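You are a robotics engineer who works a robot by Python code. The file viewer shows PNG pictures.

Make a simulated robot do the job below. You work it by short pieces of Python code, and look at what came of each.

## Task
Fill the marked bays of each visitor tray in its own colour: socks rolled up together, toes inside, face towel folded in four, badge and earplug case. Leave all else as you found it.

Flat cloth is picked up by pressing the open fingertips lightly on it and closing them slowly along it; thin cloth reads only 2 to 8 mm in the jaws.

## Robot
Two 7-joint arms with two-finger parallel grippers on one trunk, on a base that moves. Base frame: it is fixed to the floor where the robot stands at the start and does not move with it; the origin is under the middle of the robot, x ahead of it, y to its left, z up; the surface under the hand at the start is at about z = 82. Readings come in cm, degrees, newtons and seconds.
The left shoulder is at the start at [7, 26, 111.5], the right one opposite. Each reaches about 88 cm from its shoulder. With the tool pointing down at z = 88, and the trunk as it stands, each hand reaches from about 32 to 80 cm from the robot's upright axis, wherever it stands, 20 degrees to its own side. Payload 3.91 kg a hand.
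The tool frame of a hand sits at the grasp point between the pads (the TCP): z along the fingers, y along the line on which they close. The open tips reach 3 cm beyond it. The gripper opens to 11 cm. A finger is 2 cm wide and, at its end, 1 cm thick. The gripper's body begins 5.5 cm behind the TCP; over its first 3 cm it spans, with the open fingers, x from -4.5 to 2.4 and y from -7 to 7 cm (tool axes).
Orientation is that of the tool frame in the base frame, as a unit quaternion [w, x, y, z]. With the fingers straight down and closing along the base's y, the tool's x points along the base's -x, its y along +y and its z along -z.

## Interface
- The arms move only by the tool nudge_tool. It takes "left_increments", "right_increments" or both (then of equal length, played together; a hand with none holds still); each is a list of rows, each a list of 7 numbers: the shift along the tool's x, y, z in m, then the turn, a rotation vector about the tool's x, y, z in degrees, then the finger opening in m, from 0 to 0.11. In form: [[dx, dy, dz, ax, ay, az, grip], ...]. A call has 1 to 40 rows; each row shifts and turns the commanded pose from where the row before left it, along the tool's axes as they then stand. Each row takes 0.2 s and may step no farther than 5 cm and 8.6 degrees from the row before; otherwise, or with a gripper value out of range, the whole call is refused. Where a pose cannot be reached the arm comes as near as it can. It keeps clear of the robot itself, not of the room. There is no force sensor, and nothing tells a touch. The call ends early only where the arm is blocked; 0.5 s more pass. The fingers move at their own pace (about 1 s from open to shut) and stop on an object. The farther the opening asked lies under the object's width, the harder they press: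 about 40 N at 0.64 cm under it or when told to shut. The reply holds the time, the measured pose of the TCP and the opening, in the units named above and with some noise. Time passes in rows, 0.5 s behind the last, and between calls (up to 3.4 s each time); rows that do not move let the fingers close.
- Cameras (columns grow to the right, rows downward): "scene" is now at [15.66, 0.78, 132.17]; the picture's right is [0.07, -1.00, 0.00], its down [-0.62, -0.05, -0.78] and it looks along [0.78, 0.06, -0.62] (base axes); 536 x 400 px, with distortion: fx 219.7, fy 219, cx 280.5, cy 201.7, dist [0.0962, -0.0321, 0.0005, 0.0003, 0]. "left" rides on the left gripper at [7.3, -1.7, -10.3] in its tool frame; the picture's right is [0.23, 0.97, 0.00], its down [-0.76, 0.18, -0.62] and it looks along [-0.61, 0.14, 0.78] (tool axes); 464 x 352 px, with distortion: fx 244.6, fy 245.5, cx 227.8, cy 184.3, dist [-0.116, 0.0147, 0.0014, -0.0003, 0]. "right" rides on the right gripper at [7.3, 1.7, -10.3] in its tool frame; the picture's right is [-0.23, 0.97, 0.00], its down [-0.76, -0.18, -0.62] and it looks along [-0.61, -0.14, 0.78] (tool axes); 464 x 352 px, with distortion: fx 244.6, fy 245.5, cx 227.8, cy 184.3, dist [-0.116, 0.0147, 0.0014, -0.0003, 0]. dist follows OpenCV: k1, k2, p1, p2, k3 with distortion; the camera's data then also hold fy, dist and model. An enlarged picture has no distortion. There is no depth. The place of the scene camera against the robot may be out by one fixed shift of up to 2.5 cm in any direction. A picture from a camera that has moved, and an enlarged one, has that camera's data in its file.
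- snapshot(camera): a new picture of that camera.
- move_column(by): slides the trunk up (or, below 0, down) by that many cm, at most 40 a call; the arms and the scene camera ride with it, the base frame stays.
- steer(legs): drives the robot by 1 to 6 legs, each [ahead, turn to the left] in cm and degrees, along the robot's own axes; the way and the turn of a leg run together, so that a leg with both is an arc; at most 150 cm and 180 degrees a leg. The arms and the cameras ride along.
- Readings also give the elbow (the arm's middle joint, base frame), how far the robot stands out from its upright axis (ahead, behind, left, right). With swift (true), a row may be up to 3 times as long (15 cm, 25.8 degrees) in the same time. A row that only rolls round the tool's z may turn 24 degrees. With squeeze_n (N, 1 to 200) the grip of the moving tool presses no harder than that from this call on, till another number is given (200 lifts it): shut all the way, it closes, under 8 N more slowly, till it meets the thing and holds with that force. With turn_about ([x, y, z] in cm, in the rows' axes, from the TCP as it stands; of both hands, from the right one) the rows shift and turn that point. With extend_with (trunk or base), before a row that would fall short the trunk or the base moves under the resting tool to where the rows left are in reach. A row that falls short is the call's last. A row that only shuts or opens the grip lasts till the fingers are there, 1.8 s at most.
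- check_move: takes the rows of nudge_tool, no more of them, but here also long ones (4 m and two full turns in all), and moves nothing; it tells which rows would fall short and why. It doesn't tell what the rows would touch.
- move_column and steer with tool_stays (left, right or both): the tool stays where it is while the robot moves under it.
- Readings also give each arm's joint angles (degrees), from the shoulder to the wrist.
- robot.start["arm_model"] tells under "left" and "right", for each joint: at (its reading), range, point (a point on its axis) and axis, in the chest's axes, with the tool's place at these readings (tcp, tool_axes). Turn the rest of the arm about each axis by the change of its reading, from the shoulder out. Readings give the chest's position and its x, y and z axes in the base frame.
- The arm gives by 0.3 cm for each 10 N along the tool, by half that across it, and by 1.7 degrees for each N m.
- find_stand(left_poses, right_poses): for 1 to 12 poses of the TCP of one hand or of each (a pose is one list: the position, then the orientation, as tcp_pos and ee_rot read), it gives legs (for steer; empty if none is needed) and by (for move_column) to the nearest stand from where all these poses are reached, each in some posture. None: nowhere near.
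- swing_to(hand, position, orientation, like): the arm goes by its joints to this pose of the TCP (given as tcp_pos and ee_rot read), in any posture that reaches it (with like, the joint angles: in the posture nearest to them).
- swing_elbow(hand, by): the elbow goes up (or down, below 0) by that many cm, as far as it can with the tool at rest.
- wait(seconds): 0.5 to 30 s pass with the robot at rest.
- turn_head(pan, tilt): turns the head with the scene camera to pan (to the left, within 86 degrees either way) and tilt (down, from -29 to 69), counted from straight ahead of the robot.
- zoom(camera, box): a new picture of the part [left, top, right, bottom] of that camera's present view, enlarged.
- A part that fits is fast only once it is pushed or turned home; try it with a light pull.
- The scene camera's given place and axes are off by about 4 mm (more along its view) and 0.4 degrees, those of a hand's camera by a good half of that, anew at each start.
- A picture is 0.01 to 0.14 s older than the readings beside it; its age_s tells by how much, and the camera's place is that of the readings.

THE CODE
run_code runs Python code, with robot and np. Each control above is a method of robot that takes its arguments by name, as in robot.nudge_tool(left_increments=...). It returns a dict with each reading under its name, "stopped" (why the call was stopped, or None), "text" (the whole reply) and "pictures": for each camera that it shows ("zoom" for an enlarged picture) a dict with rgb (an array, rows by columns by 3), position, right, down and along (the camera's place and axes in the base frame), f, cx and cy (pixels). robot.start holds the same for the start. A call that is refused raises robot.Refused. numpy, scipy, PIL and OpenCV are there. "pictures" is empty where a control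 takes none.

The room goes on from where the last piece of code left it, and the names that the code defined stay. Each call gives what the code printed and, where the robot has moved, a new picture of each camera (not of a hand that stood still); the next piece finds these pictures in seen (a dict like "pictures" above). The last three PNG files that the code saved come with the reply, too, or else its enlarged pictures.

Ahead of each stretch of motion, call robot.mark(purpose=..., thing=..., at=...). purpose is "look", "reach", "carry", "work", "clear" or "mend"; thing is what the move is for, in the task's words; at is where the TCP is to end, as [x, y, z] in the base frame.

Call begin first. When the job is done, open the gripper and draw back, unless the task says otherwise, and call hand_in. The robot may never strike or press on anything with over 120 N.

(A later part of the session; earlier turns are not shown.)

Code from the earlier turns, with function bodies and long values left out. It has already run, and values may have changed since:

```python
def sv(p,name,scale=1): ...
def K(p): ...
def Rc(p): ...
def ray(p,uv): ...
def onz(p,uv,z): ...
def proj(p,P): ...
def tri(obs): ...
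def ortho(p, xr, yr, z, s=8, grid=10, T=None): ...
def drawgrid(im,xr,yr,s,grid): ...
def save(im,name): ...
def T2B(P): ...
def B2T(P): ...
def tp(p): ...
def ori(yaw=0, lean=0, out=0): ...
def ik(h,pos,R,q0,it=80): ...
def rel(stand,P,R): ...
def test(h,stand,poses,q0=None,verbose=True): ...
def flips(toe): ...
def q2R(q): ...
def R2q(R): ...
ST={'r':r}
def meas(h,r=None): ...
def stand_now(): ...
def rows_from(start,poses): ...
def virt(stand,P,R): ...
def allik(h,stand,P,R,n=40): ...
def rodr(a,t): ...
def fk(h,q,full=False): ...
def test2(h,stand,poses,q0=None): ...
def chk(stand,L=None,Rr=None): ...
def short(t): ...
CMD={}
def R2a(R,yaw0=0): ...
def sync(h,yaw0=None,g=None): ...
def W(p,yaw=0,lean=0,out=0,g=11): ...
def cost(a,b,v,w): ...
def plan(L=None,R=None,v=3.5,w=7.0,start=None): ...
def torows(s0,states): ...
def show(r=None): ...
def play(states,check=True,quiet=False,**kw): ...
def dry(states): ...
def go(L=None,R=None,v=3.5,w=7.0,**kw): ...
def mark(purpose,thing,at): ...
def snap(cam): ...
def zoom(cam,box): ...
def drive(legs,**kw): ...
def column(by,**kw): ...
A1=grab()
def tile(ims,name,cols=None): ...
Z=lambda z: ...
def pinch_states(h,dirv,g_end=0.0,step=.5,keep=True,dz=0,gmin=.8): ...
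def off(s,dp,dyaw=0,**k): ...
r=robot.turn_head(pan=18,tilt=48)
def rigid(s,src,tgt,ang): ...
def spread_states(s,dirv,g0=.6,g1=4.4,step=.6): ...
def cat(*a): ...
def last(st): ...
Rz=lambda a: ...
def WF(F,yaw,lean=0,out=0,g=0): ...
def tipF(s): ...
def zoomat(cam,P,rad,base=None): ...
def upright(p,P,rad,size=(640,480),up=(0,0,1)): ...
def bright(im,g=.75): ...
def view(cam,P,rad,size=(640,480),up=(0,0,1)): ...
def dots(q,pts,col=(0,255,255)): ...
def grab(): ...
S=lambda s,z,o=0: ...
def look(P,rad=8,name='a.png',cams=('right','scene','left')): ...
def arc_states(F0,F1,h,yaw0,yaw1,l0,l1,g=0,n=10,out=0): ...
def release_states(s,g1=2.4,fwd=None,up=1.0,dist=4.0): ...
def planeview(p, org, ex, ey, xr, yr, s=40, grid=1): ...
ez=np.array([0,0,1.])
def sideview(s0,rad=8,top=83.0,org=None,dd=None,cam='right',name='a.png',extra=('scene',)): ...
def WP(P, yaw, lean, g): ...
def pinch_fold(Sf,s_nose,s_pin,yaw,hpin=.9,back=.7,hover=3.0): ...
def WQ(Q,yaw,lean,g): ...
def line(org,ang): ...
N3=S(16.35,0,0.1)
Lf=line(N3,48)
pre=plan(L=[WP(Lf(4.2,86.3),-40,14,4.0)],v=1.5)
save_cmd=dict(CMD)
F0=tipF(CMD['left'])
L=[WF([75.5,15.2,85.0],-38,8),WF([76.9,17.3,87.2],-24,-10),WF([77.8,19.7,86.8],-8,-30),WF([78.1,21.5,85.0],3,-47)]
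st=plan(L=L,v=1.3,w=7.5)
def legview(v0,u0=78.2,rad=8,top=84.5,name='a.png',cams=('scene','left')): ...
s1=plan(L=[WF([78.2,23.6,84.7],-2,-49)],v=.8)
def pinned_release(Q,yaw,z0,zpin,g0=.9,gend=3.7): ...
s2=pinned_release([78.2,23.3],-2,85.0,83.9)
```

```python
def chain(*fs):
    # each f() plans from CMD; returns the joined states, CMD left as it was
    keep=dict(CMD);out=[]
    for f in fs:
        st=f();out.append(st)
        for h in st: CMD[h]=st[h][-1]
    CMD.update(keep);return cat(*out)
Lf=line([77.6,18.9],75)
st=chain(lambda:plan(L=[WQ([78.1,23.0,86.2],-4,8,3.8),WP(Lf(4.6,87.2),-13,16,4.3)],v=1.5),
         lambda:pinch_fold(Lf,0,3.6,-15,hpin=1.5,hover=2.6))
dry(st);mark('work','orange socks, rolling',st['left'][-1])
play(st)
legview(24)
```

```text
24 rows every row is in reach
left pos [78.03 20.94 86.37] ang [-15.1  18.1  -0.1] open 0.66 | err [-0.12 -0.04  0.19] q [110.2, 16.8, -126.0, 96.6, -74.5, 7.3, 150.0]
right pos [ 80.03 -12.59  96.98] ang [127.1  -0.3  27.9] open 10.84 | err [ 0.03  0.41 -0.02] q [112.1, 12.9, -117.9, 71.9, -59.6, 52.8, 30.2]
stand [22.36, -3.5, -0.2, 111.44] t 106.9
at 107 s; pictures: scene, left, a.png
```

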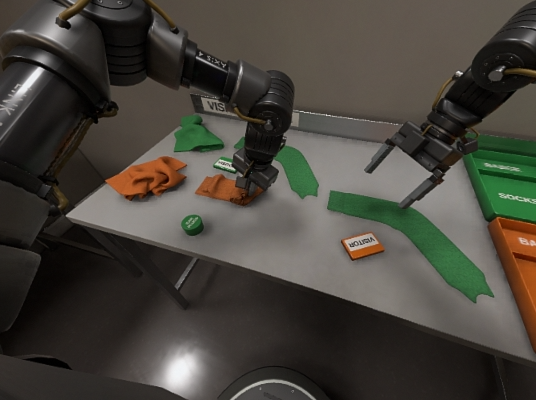

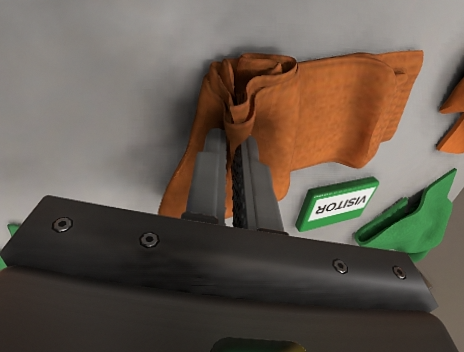

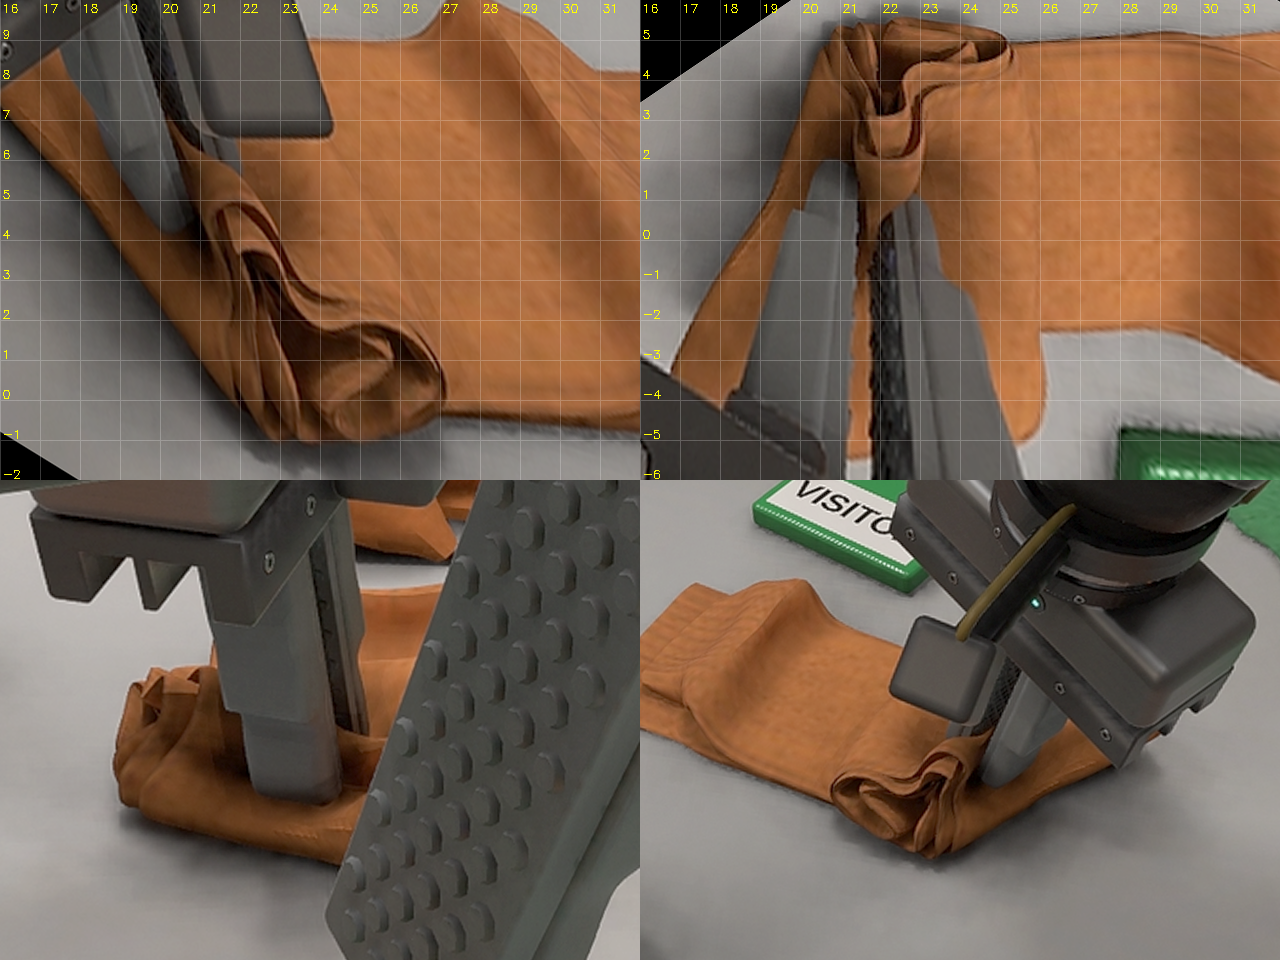

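```python
L=[WF([78.3,22.8,85.2],-13,8),WF([78.1,25.2,86.5],-8,-12),WF([77.9,28.2,86.3],-2,-32),WF([77.8,30.6,84.5],3,-49)]
st=plan(L=L,v=1.3,w=7.5);dry(st)
mark('work','orange socks, rolling',L[-1])
play(st)
legview(29,77.6)
```

```text
13 rows every row is in reach
left pos [77.29 33.07 86.74] ang [  3.3 -48.7  -0.3] open 0.6 | err [-0.39  0.21  0.27] q [95.9, 60.0, -112.9, 83.0, -43.5, 46.9, 130.4]
right pos [ 80.04 -12.55  96.97] ang [127.1  -0.3  27.9] open 10.84 | err [ 0.04  0.45 -0.03] q [112.1, 13.0, -117.9, 71.9, -59.5, 52.7, 30.2]
stand [22.35, -3.49, -0.2, 111.46] t 110.1
at 111 s; pictures: scene, left, a.png
```

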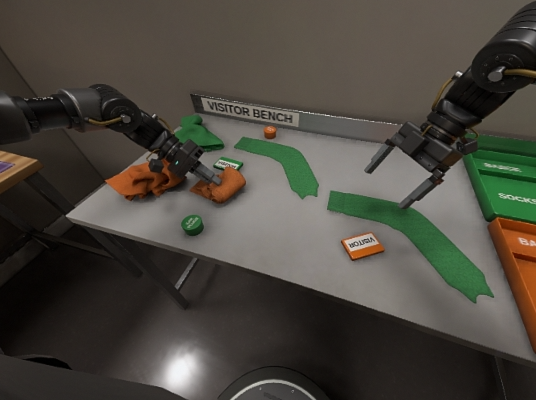

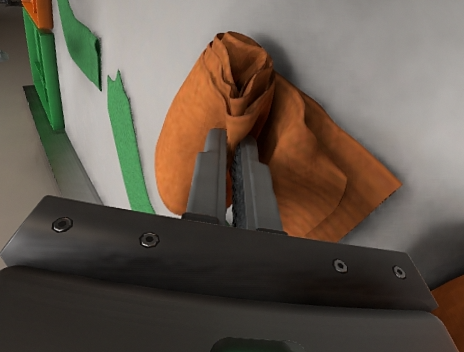

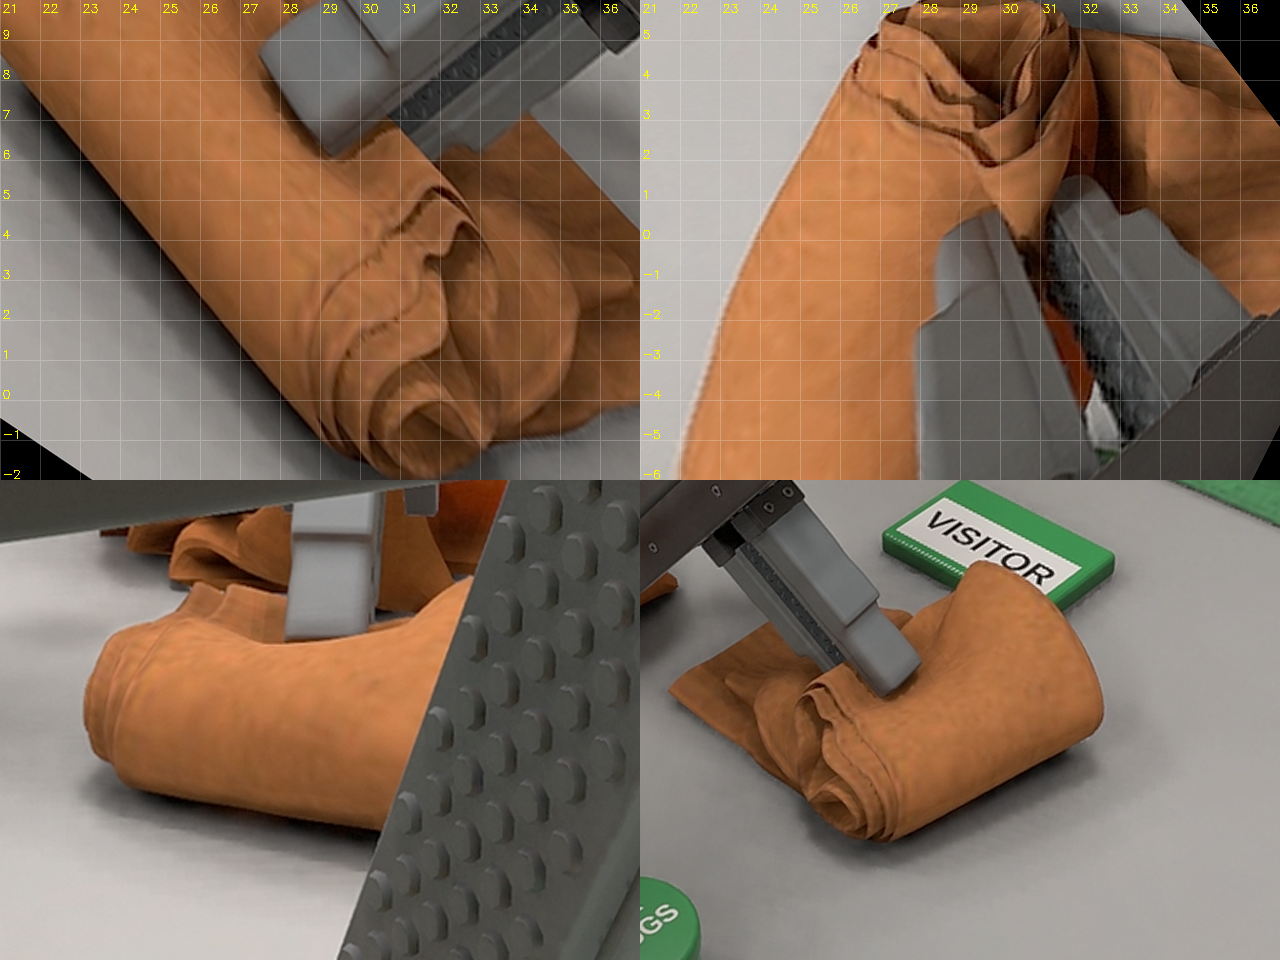

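```python
st=chain(lambda:pinned_release([77.8,30.3],3,84.8,84.2,g0=.7,gend=3.7),lambda:plan(L=[WQ([77.8,29.5,87.5],3,6,4.0)],v=1.2))
mark('work','orange socks, rolling',st['left'][-1])
play(st)
legview(30,77.6,top=85)
```

```text
left pos [77.55 31.32 90.69] ang [3.1 5.9 0.2] open 4.01 | err [-0.17  0.15 -0.  ] q [115.3, 36.1, -124.1, 95.1, -74.9, 15.2, 148.1]
right pos [ 80.05 -12.56  96.97] ang [127.2  -0.2  28. ] open 10.84 | err [ 0.05  0.44 -0.03] q [112.1, 13.0, -117.9, 71.9, -59.5, 52.7, 30.2]
stand [22.36, -3.52, -0.2, 111.47] t 113.9
at 114 s; pictures: scene, left, a.png
```

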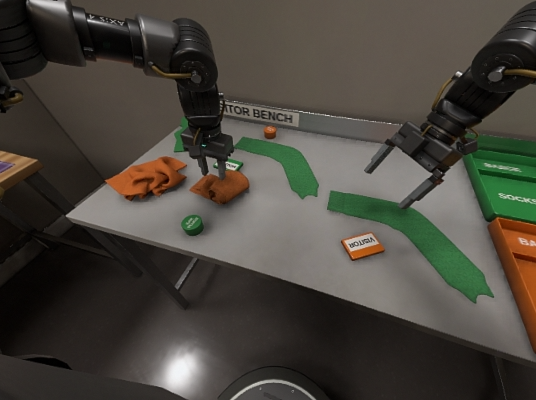

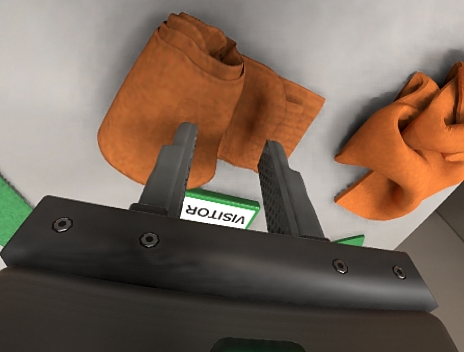

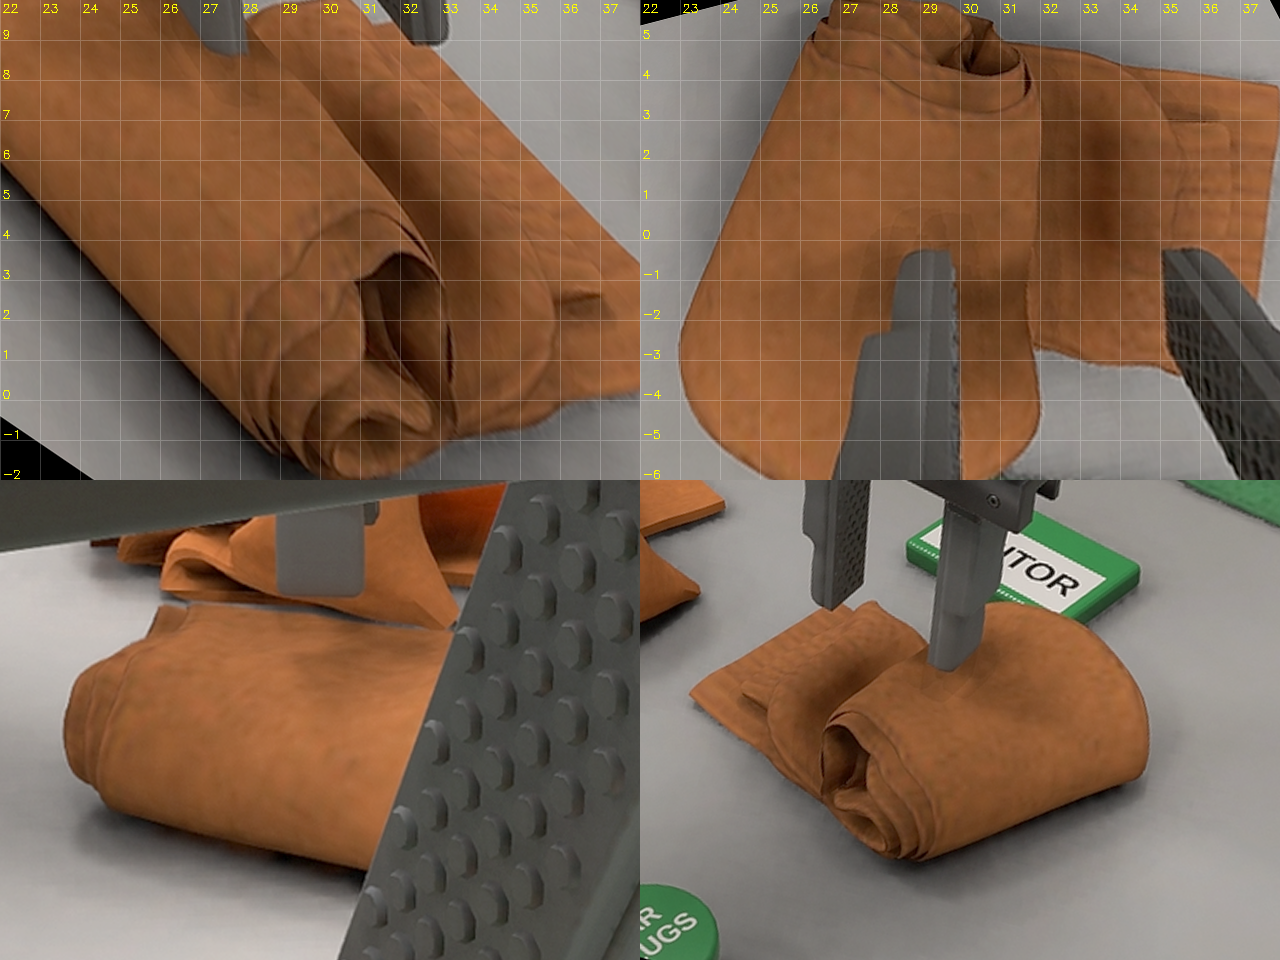

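```python
Lf=line([77.0,23.9],75)
st=chain(lambda:plan(L=[WP(Lf(4.6,88.3),-12,14,5.3)],v=1.8),
         lambda:pinch_fold(Lf,0,3.9,-15,hpin=1.55,back=1.5,hover=2.8))
dry(st);mark('work','orange socks, rolling',st['left'][-1])
play(st)
legview(30,77.6,top=85)
```

```text
25 rows every row is in reach
left pos [77.36 26.24 86.39] ang [-15.   18.    0.4] open 0.99 | err [-0.27 -0.03  0.16] q [111.3, 24.3, -127.5, 100.1, -74.1, 4.3, 146.1]
right pos [ 80.01 -12.59  97.  ] ang [127.1  -0.3  27.9] open 10.84 | err [0.01 0.41 0.  ] q [112.1, 13.0, -117.9, 71.9, -59.5, 52.7, 30.2]
stand [22.23, -3.62, -0.2, 111.61] t 119.7
at 120 s; pictures: scene, left, a.png
```

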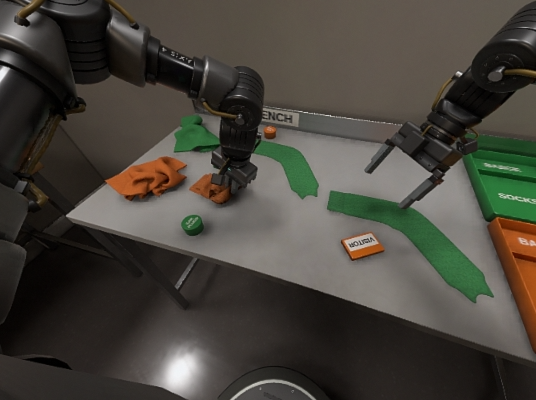

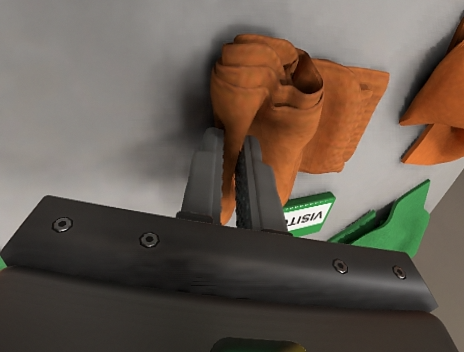

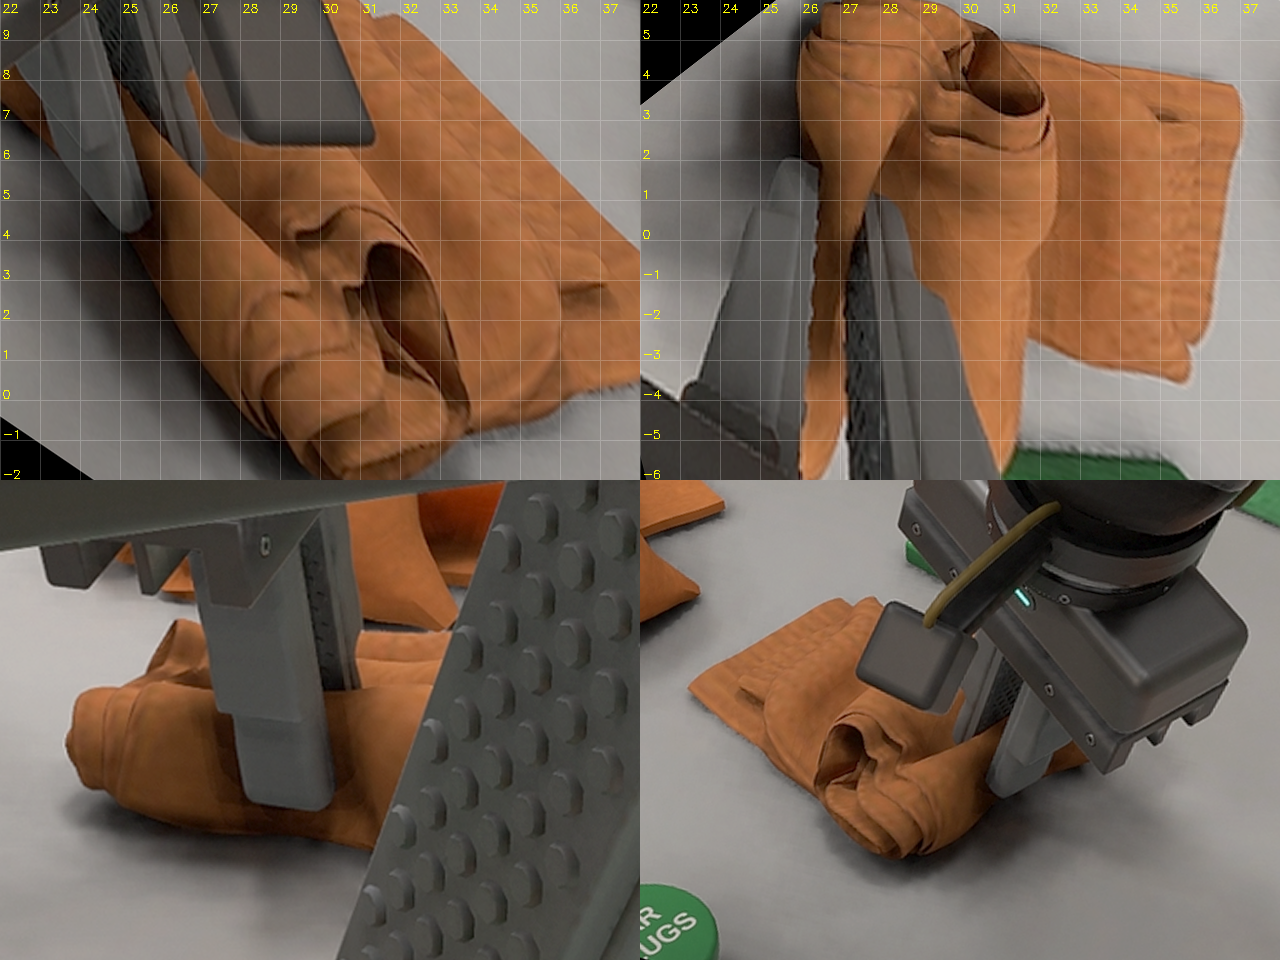

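```python
F0=tipF(CMD['left']);print(F0)
L=[WF([75.8,22,83.7],-14,14),WF([71,10,83.7],-12,12),WF([68.6,1.5,83.5],-12,12)]
R=[W([79,-17,98],138,0,20,10.5),W([76,-23,99],155,0,8,10),W([73,-26,99],168,0,0,9.5)]
st=plan(L,R,v=2.6);dry(st)
mark('work','orange socks, rolling',L[-1])
play(st)
r=robot.turn_head(pan=5,tilt=52);ST['r']=r
legview(6,68,top=85)
```

```text
[77.87401093 27.16185319 83.38004065]
13 rows left hand would fall short: row 10, 11, 12 (row 10: joint 5, 7 at its end; short by 2.3 cm and 0.0 degrees; another posture of the arm reaches the last pose)
CHECK FAILED 0 left hand would fall short: row 10, 11, 12 (row 10: joint 5, 7 at its end; short by 2.3 cm and 0.0 degrees; another posture of the arm reaches the last pose)
Traceback (most recent call last):
  File "code52", line 7, in <module>
    play(st)
    ~~~~^^^^
  File "code13", line 55, in play
    print('CHECK FAILED',i,short(c['text']));raise RuntimeError('unreachable')
                                             ^^^^^^^^^^^^^^^^^^^^^^^^^^^^^^^^^
RuntimeError: unreachable
at 120 s; pictures: scene
```

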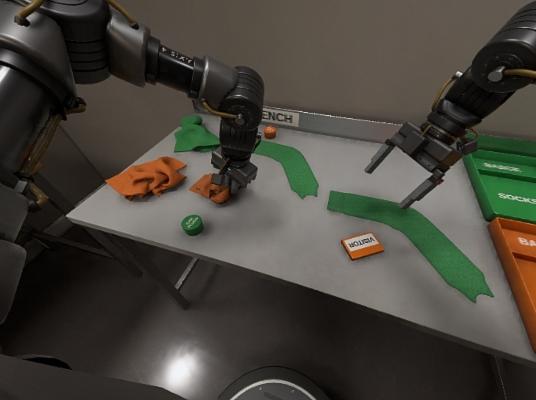

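```python
L=[WF([75.6,22,83.7],-20,14),WF([70,10,83.7],-32,12),WF([66.6,1.8,83.5],-35,12)]
st=plan(L,R,v=2.6);dry(st)
mark('work','orange socks, rolling',L[-1])
play(st)
r=robot.turn_head(pan=5,tilt=52);ST['r']=r
def topviews(P,rad=10,z=84,name='a.png',cams=('scene','left','right'),ocam='left'):
    ims=[view(c,P,rad)['rgb'] for c in cams]
    a=view(ocam,P,rad*1.5,(900,900)) if ocam=='scene' else snap(ocam)
    ims.append(bright(ortho(a,(P[0]-rad*.75,P[0]+rad*.75),(P[1]-rad,P[1]+rad),z,s=320/rad,grid=2),1 if ocam=='scene' else .75))
    tile(ims,name,2)
topviews([68,6,84],z=83)
```

```text
13 rows every row is in reach
left pos [66.19  1.3  86.68] ang [-34.7  12.3  -0.1] open 0.95 | err [-0.05  0.01  0.25] q [112.0, -3.6, -115.6, 111.8, -69.5, 8.5, 167.1]
right pos [ 72.92 -25.77  99.29] ang [168.1  -0.2  -0.2] open 9.52 | err [-0.08  0.23  0.29] q [129.8, 25.4, -126.0, 108.3, -62.7, 28.2, 0.0]
stand [22.36, -3.45, -0.2, 111.63] t 122.8
at 124 s; pictures: scene, right, left, a.png
```

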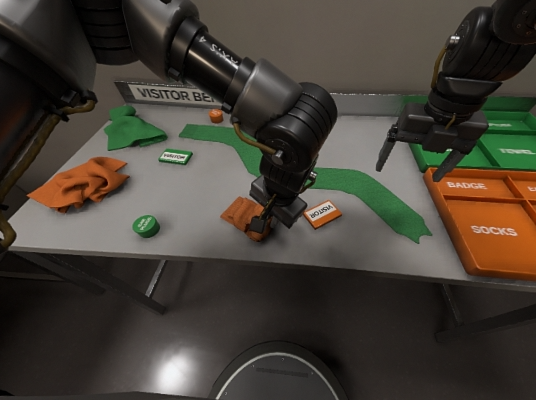

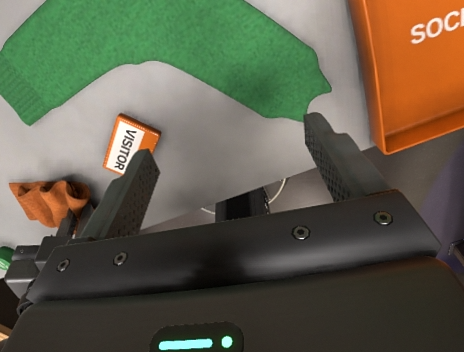

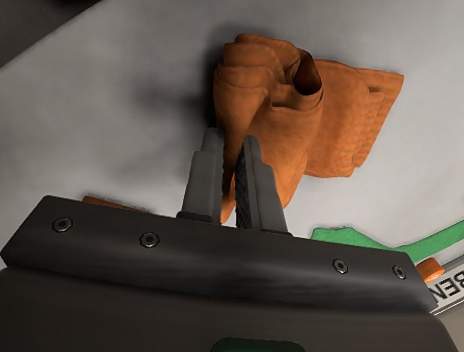

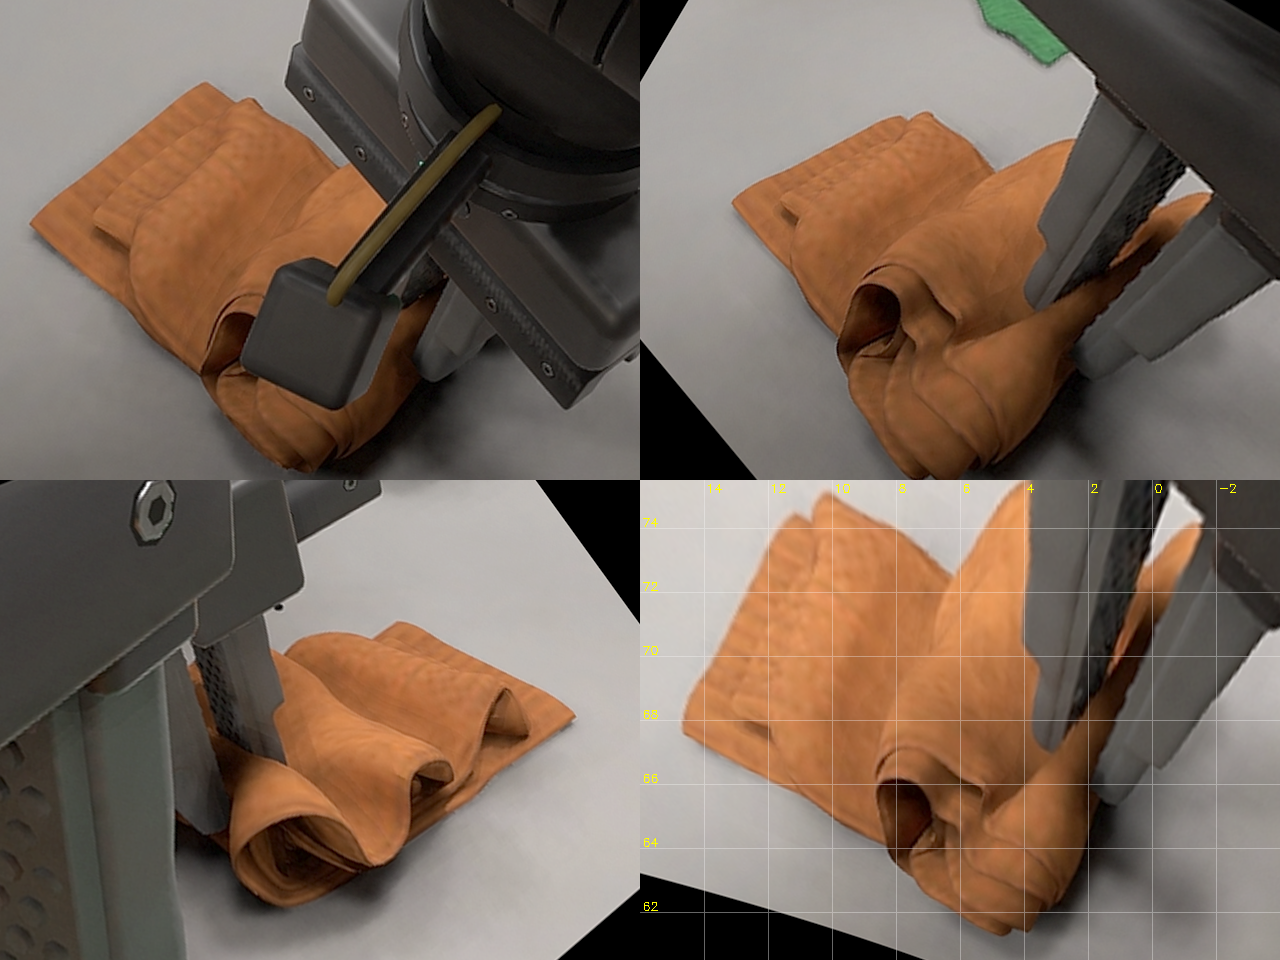

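```python
Lf=line([66.6,1.8],67)
L=[WF(Lf(1.0,85.5),-34,5),WF(Lf(3.8,87.4),-30,-13),WF(Lf(7.5,87.2),-25,-32),WF(Lf(10.3,84.9),-21,-50)]
st=plan(L=L,v=1.3,w=7.5);dry(st)
mark('work','orange socks, rolling',L[-1])
play(st)
topviews([69.5,9,84],z=84)
```

```text
15 rows every row is in reach
left pos [71.22 13.5  86.84] ang [-21.6 -50.    0.7] open 0.91 | err [-0.23  0.08  0.01] q [92.7, 44.9, -108.0, 99.3, -40.6, 39.1, 135.1]
right pos [ 72.9  -25.78  99.28] ang [168.1  -0.2  -0.2] open 9.52 | err [-0.1   0.22  0.28] q [129.7, 25.4, -126.1, 108.3, -62.7, 28.2, 0.0]
stand [22.33, -3.44, -0.2, 111.66] t 127.4
at 128 s; pictures: scene, left, a.png
```

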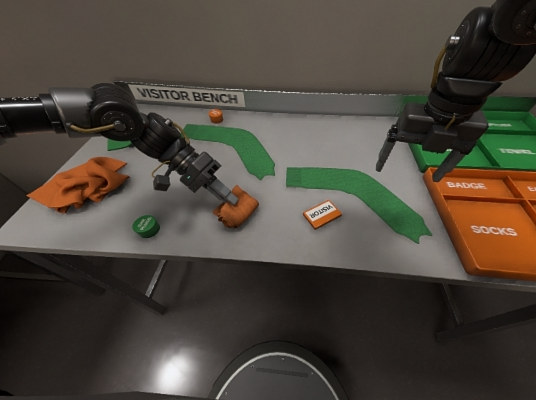

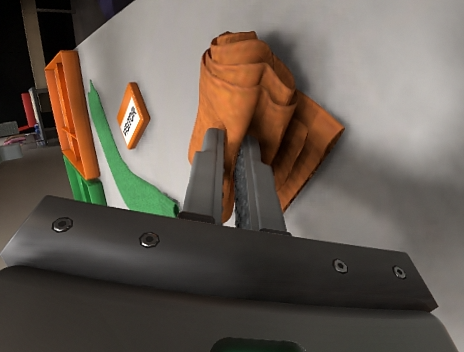

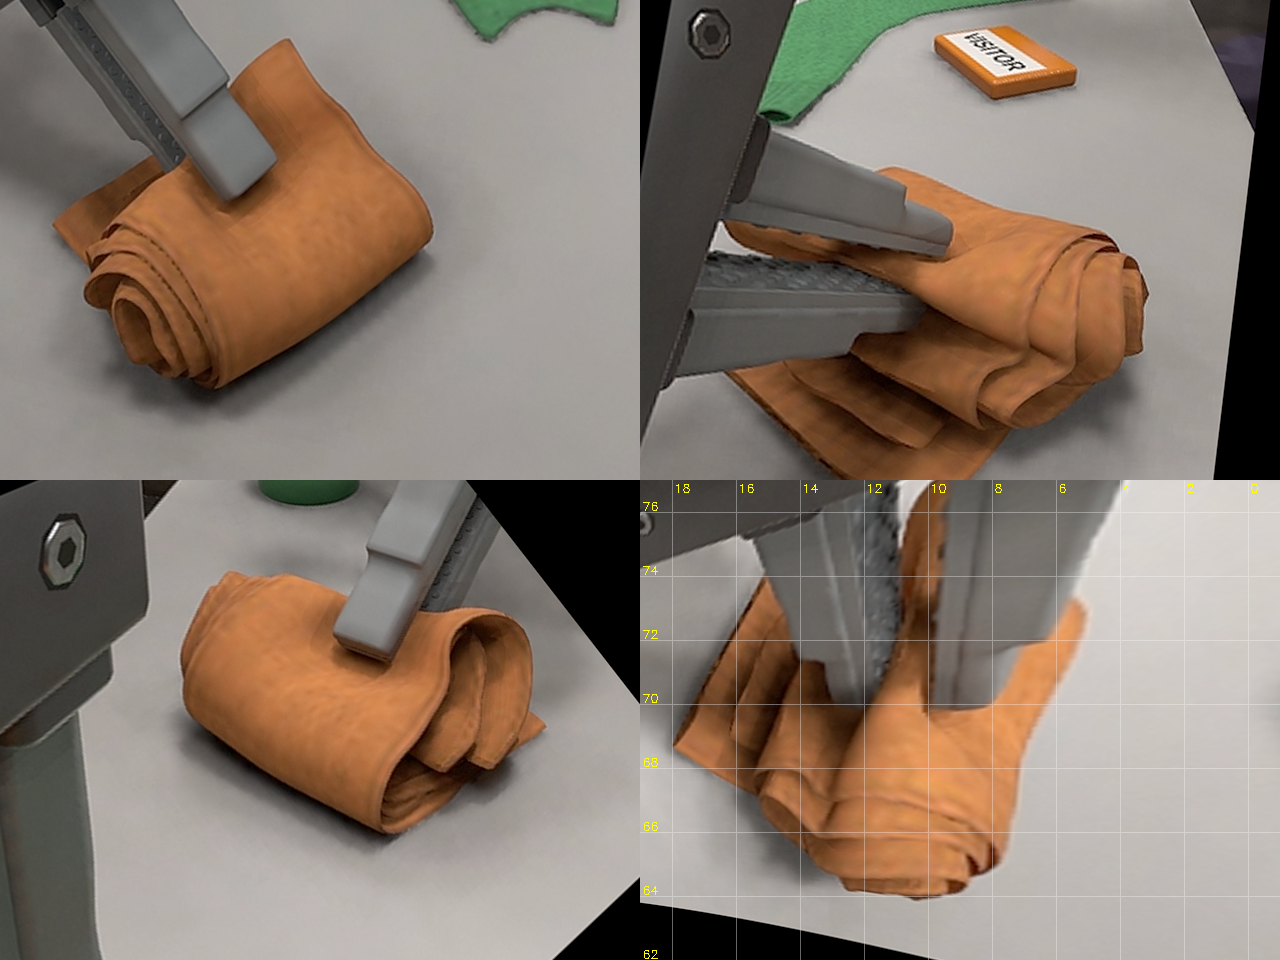

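```python
Q=Lf(12.2,0)
st=chain(lambda:plan(L=[WF(Lf(12.5,85.0),-21,-51)],v=.8),lambda:pinned_release(Q,-21,85.4,84.8,g0=1.0,gend=4.2),lambda:plan(L=[WQ(Q+Z(89.0),-21,0,5.0)],v=1.5))
mark('work','orange socks, rolling',st['left'][-1])
play(st)
topviews([70.5,11,84],z=84)
```

```text
Traceback (most recent call last):
  File "code55", line 5, in <module>
    play(st)
    ~~~~^^^^
  File "code13", line 56, in play
    r=robot.nudge_tool(**a,**kw);ST['r']=r
Refused: row 6 steps farther than a row can; nothing moved
at 128 s; pictures: scene
```

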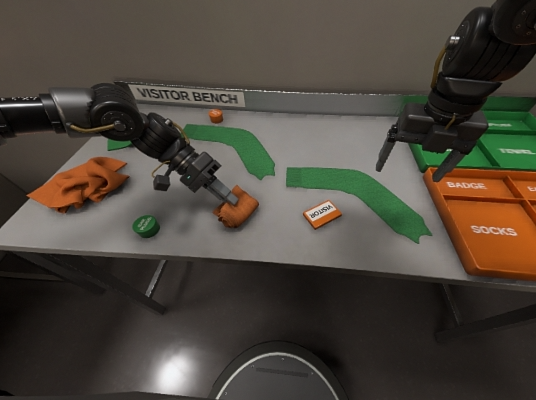

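```python
st=chain(lambda:plan(L=[WF(Lf(12.5,85.0),-21,-50)],v=.8),lambda:pinned_release(Q,-21,85.4,84.8,g0=1.0,gend=4.2),lambda:plan(L=[WQ(Q+Z(89.0),-21,0,5.0)],v=1.5))
mark('work','orange socks, rolling',st['left'][-1])
play(st)
topviews([70.5,11,84],z=84)
```

```text
left pos [72.12 15.34 92.12] ang [-20.7   0.1   0.2] open 5.04 | err [-0.14 -0.02  0.12] q [116.4, 25.1, -116.6, 110.6, -67.9, 16.8, 152.9]
right pos [ 72.89 -25.83  99.26] ang [168.1  -0.1  -0.1] open 9.52 | err [-0.11  0.17  0.26] q [129.9, 25.4, -126.0, 108.2, -62.8, 28.4, -0.1]
stand [22.28, -3.68, -0.2, 111.53] t 131.6
at 132 s; pictures: scene, left, a.png
```

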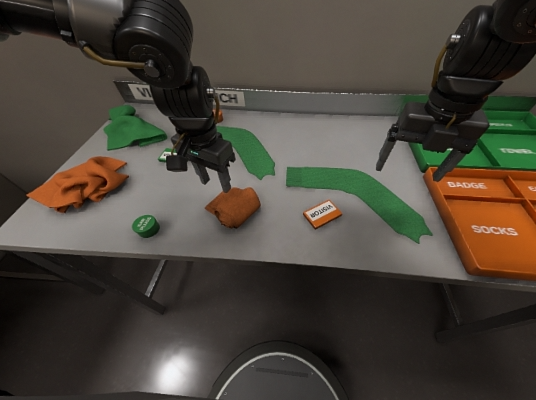

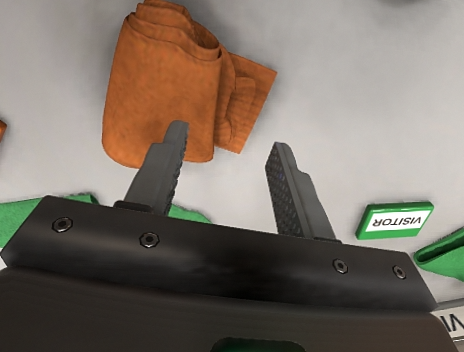

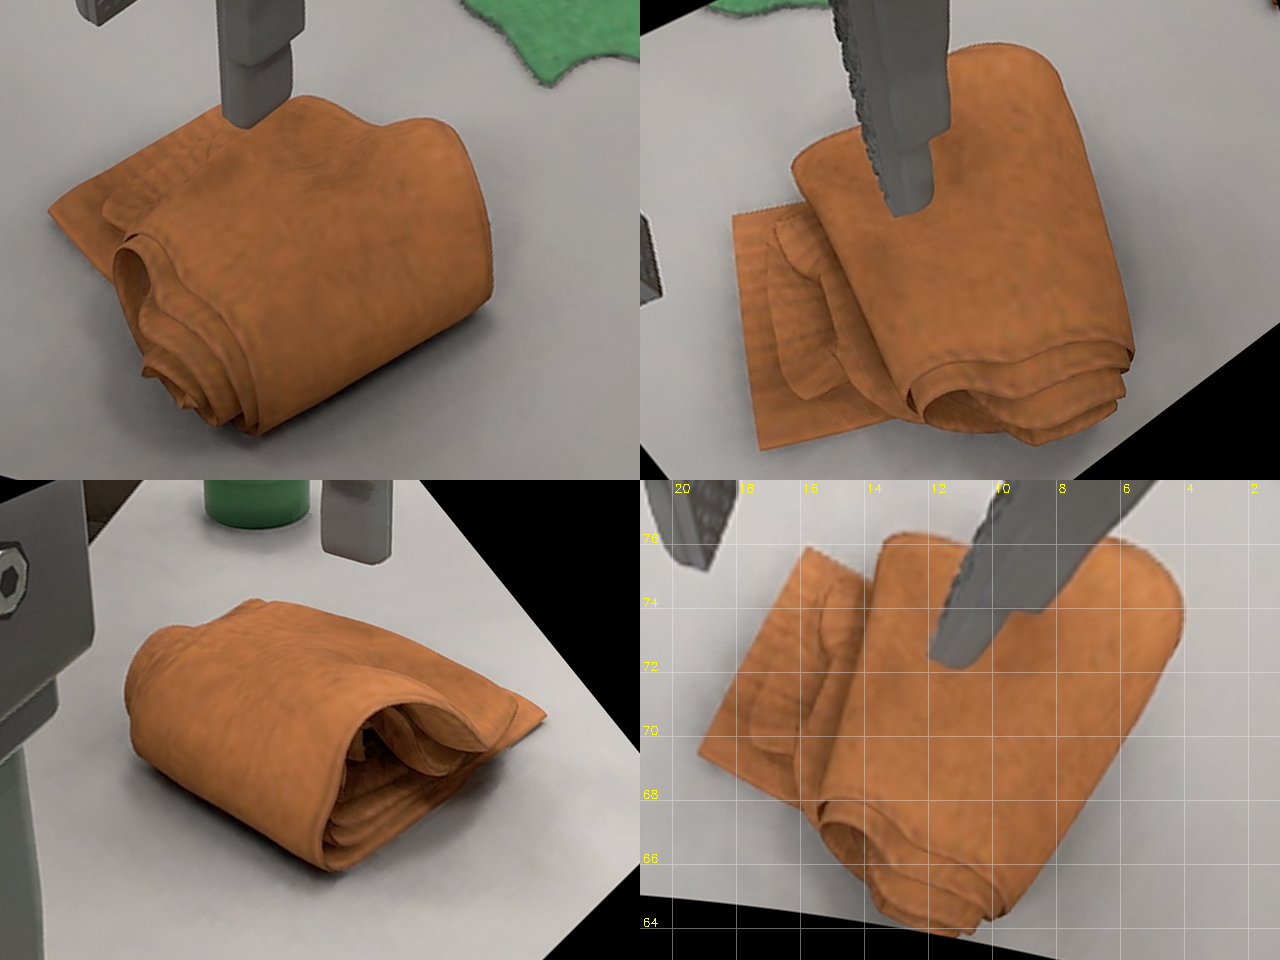

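```python
A8=grab()
tile([ortho(A8['right'],(54,124),(-86,-30),82.3,s=9,grid=5),ortho(A1['scene'],(54,124),(-86,-30),82.3,s=9,grid=5),ortho(A1['scene'],(54,124),(-86,-30),86.5,s=9,grid=5)],'a.png',3)
tile([ortho(A8['right'],(54,124),(-86,-30),86.5,s=9,grid=5),ortho(A1['right'],(54,124),(-86,-30),86.5,s=9,grid=5),ortho(A8['scene'],(54,124),(-86,-30),86.5,s=9,grid=5)],'b.png',3)
print(tri([(A8['right'],(384,153)),(A8['scene'],(474,268))]))
```

```text
(array([ 58.0471604 , -40.28160993,  84.35989521]), [0.1, 0.1])
at 132 s; pictures: a.png, b.png
```

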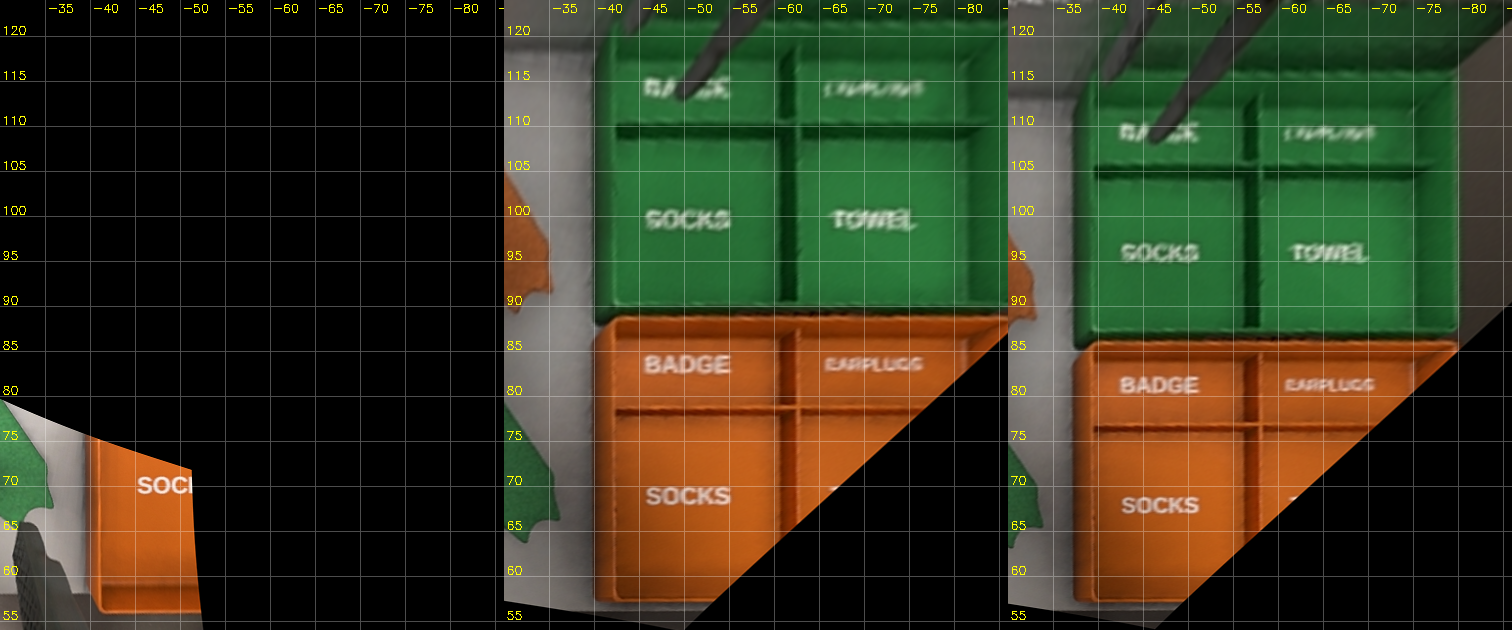

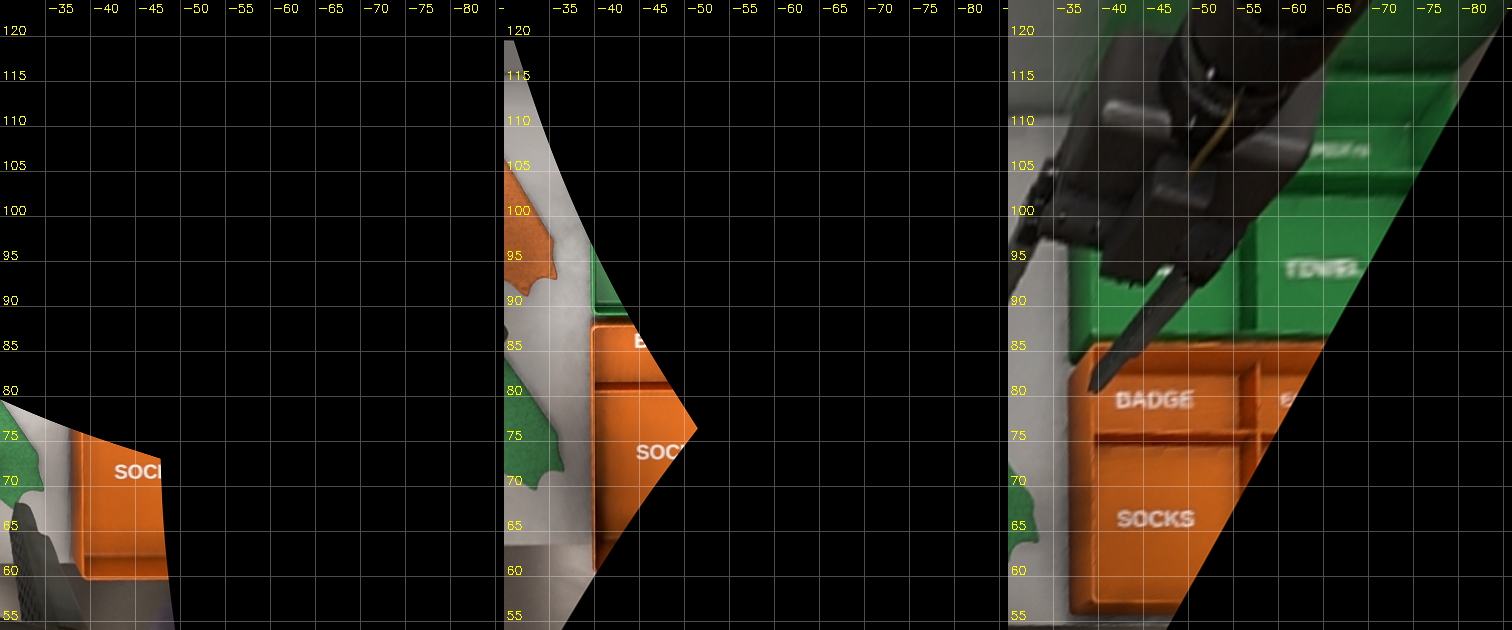

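```python
Lf=line([70.4,10.0],66)
gR=WF(Lf(0.2,83.05),156,-7,0,10.6)
L=[W([73,24,97],-15,g=4.6),W([72,34,100],-10,g=4.2),W([72,36,100],-10,g=4.2)]
R=[W([72,-10,98],163,-2,0,10.6),off(gR,Z(7)),gR]
st=plan(L,R,v=[3.5,3.5,1.6]);dry(st)
mark('reach','orange sock roll',gR)
play(st)
topviews([70.5,11,84],z=84,cams=('scene','right'),ocam='right')
```

```text
17 rows every row is in reach
left pos [ 71.72  36.09 100.13] ang [-9.8  0.2  0.2] open 4.31 | err [-0.28  0.09  0.13] q [133.6, 47.0, -129.5, 105.0, -77.8, 25.6, 131.2]
right pos [70.52  9.84 85.88] ang [156.3  -6.8  -0. ] open 10.54 | err [ 0.18 -0.01 -0.15] q [108.0, -19.0, -116.3, 78.7, -55.0, 18.8, 35.2]
stand [22.37, -3.4, -0.2, 111.62] t 136.1
at 136 s; pictures: scene, right, left, a.png
```

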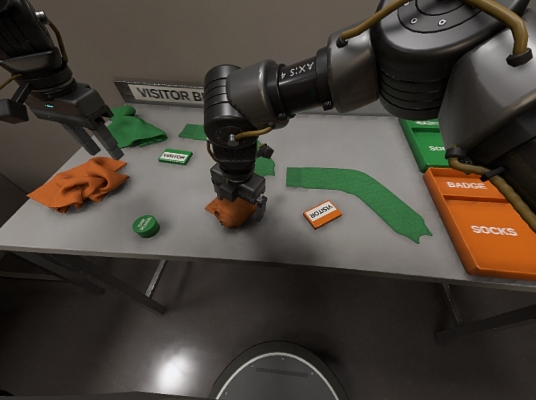

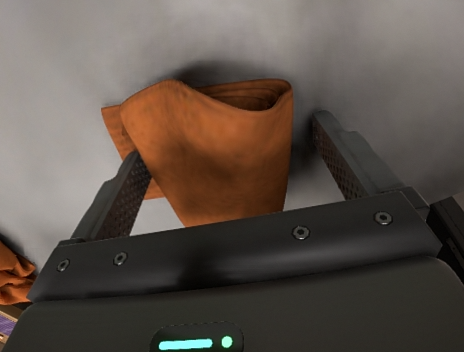

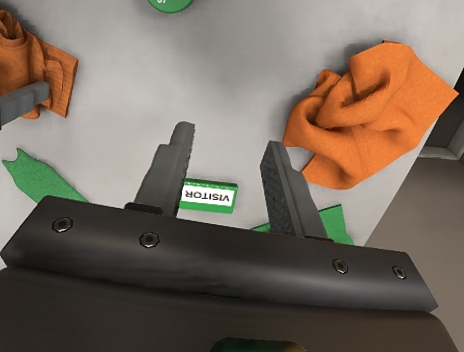

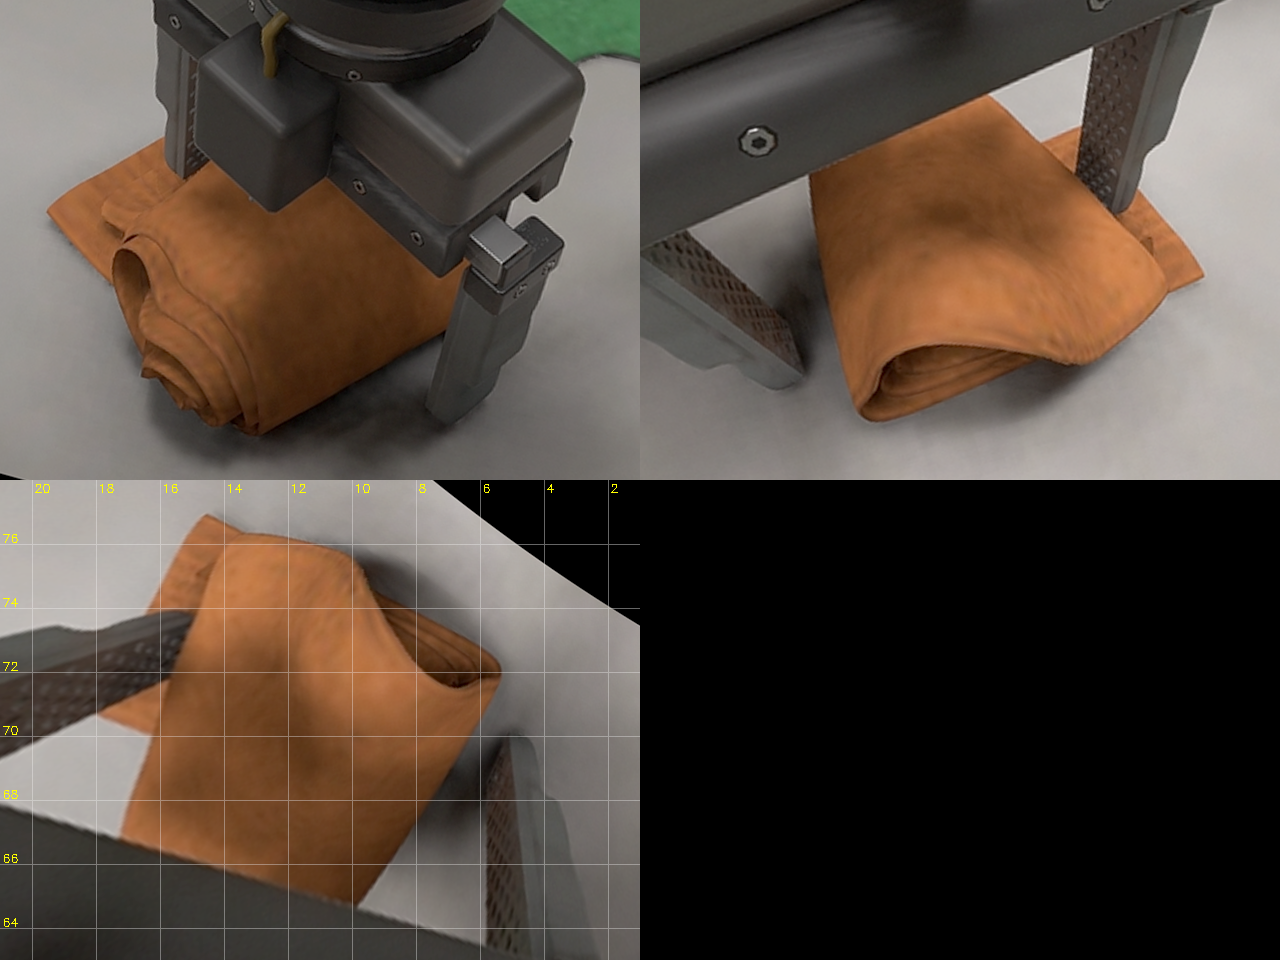

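```python
dd=Lf(1,0)-Lf(0,0);nn=np.array([-dd[1],dd[0],0])
seq=[]
for g in np.linspace(10.6,2.2,11)[1:]:
    t=(10.6-g)/8.4
    seq.append(WF(Lf(0.2+1.2*t,83.05-.25*t)+nn*.5*min(1,3*t),156,-7-5*t,0,g))
seq+=[off(seq[-1],[0,0,0],g=0)]*2
mark('reach','orange sock roll',seq[-1])
play({'right':np.array(seq)},squeeze_n=12)
mark('carry','orange sock roll',off(CMD['right'],Z(8)))
go(R=[off(CMD['right'],[0,-2,8],2,lean=0)],v=2)
topviews([70.5,9,88],z=86,cams=('scene','right','left'),ocam='right')
```

```text
left pos [ 71.72  36.1  100.06] ang [-9.8  0.1  0.1] open 4.31 | err [-0.28  0.1   0.06] q [133.6, 47.0, -129.5, 105.1, -77.8, 25.6, 131.3]
right pos [70.51 11.17 85.81] ang [156.  -12.   -0.1] open 2.4 | err [0.25 0.26 0.08] q [106.7, -17.4, -114.7, 81.1, -52.6, 13.2, 36.5]
stand [22.33, -3.41, -0.2, 111.62] t 142.5
left pos [ 71.73  36.13 100.04] ang [-9.8  0.1  0.1] open 4.31 | err [-0.27  0.13  0.04] q [133.7, 47.0, -129.4, 105.0, -77.9, 25.7, 131.2]
right pos [70.31  9.12 93.8 ] ang [157.8  -0.1  -0.3] open 2.26 | err [0.05 0.21 0.07] q [118.2, -21.8, -115.1, 73.8, -61.8, 34.4, 30.4]
stand [22.34, -3.38, -0.2, 111.42] t 144.4
at 145 s; pictures: scene, right, a.png
```

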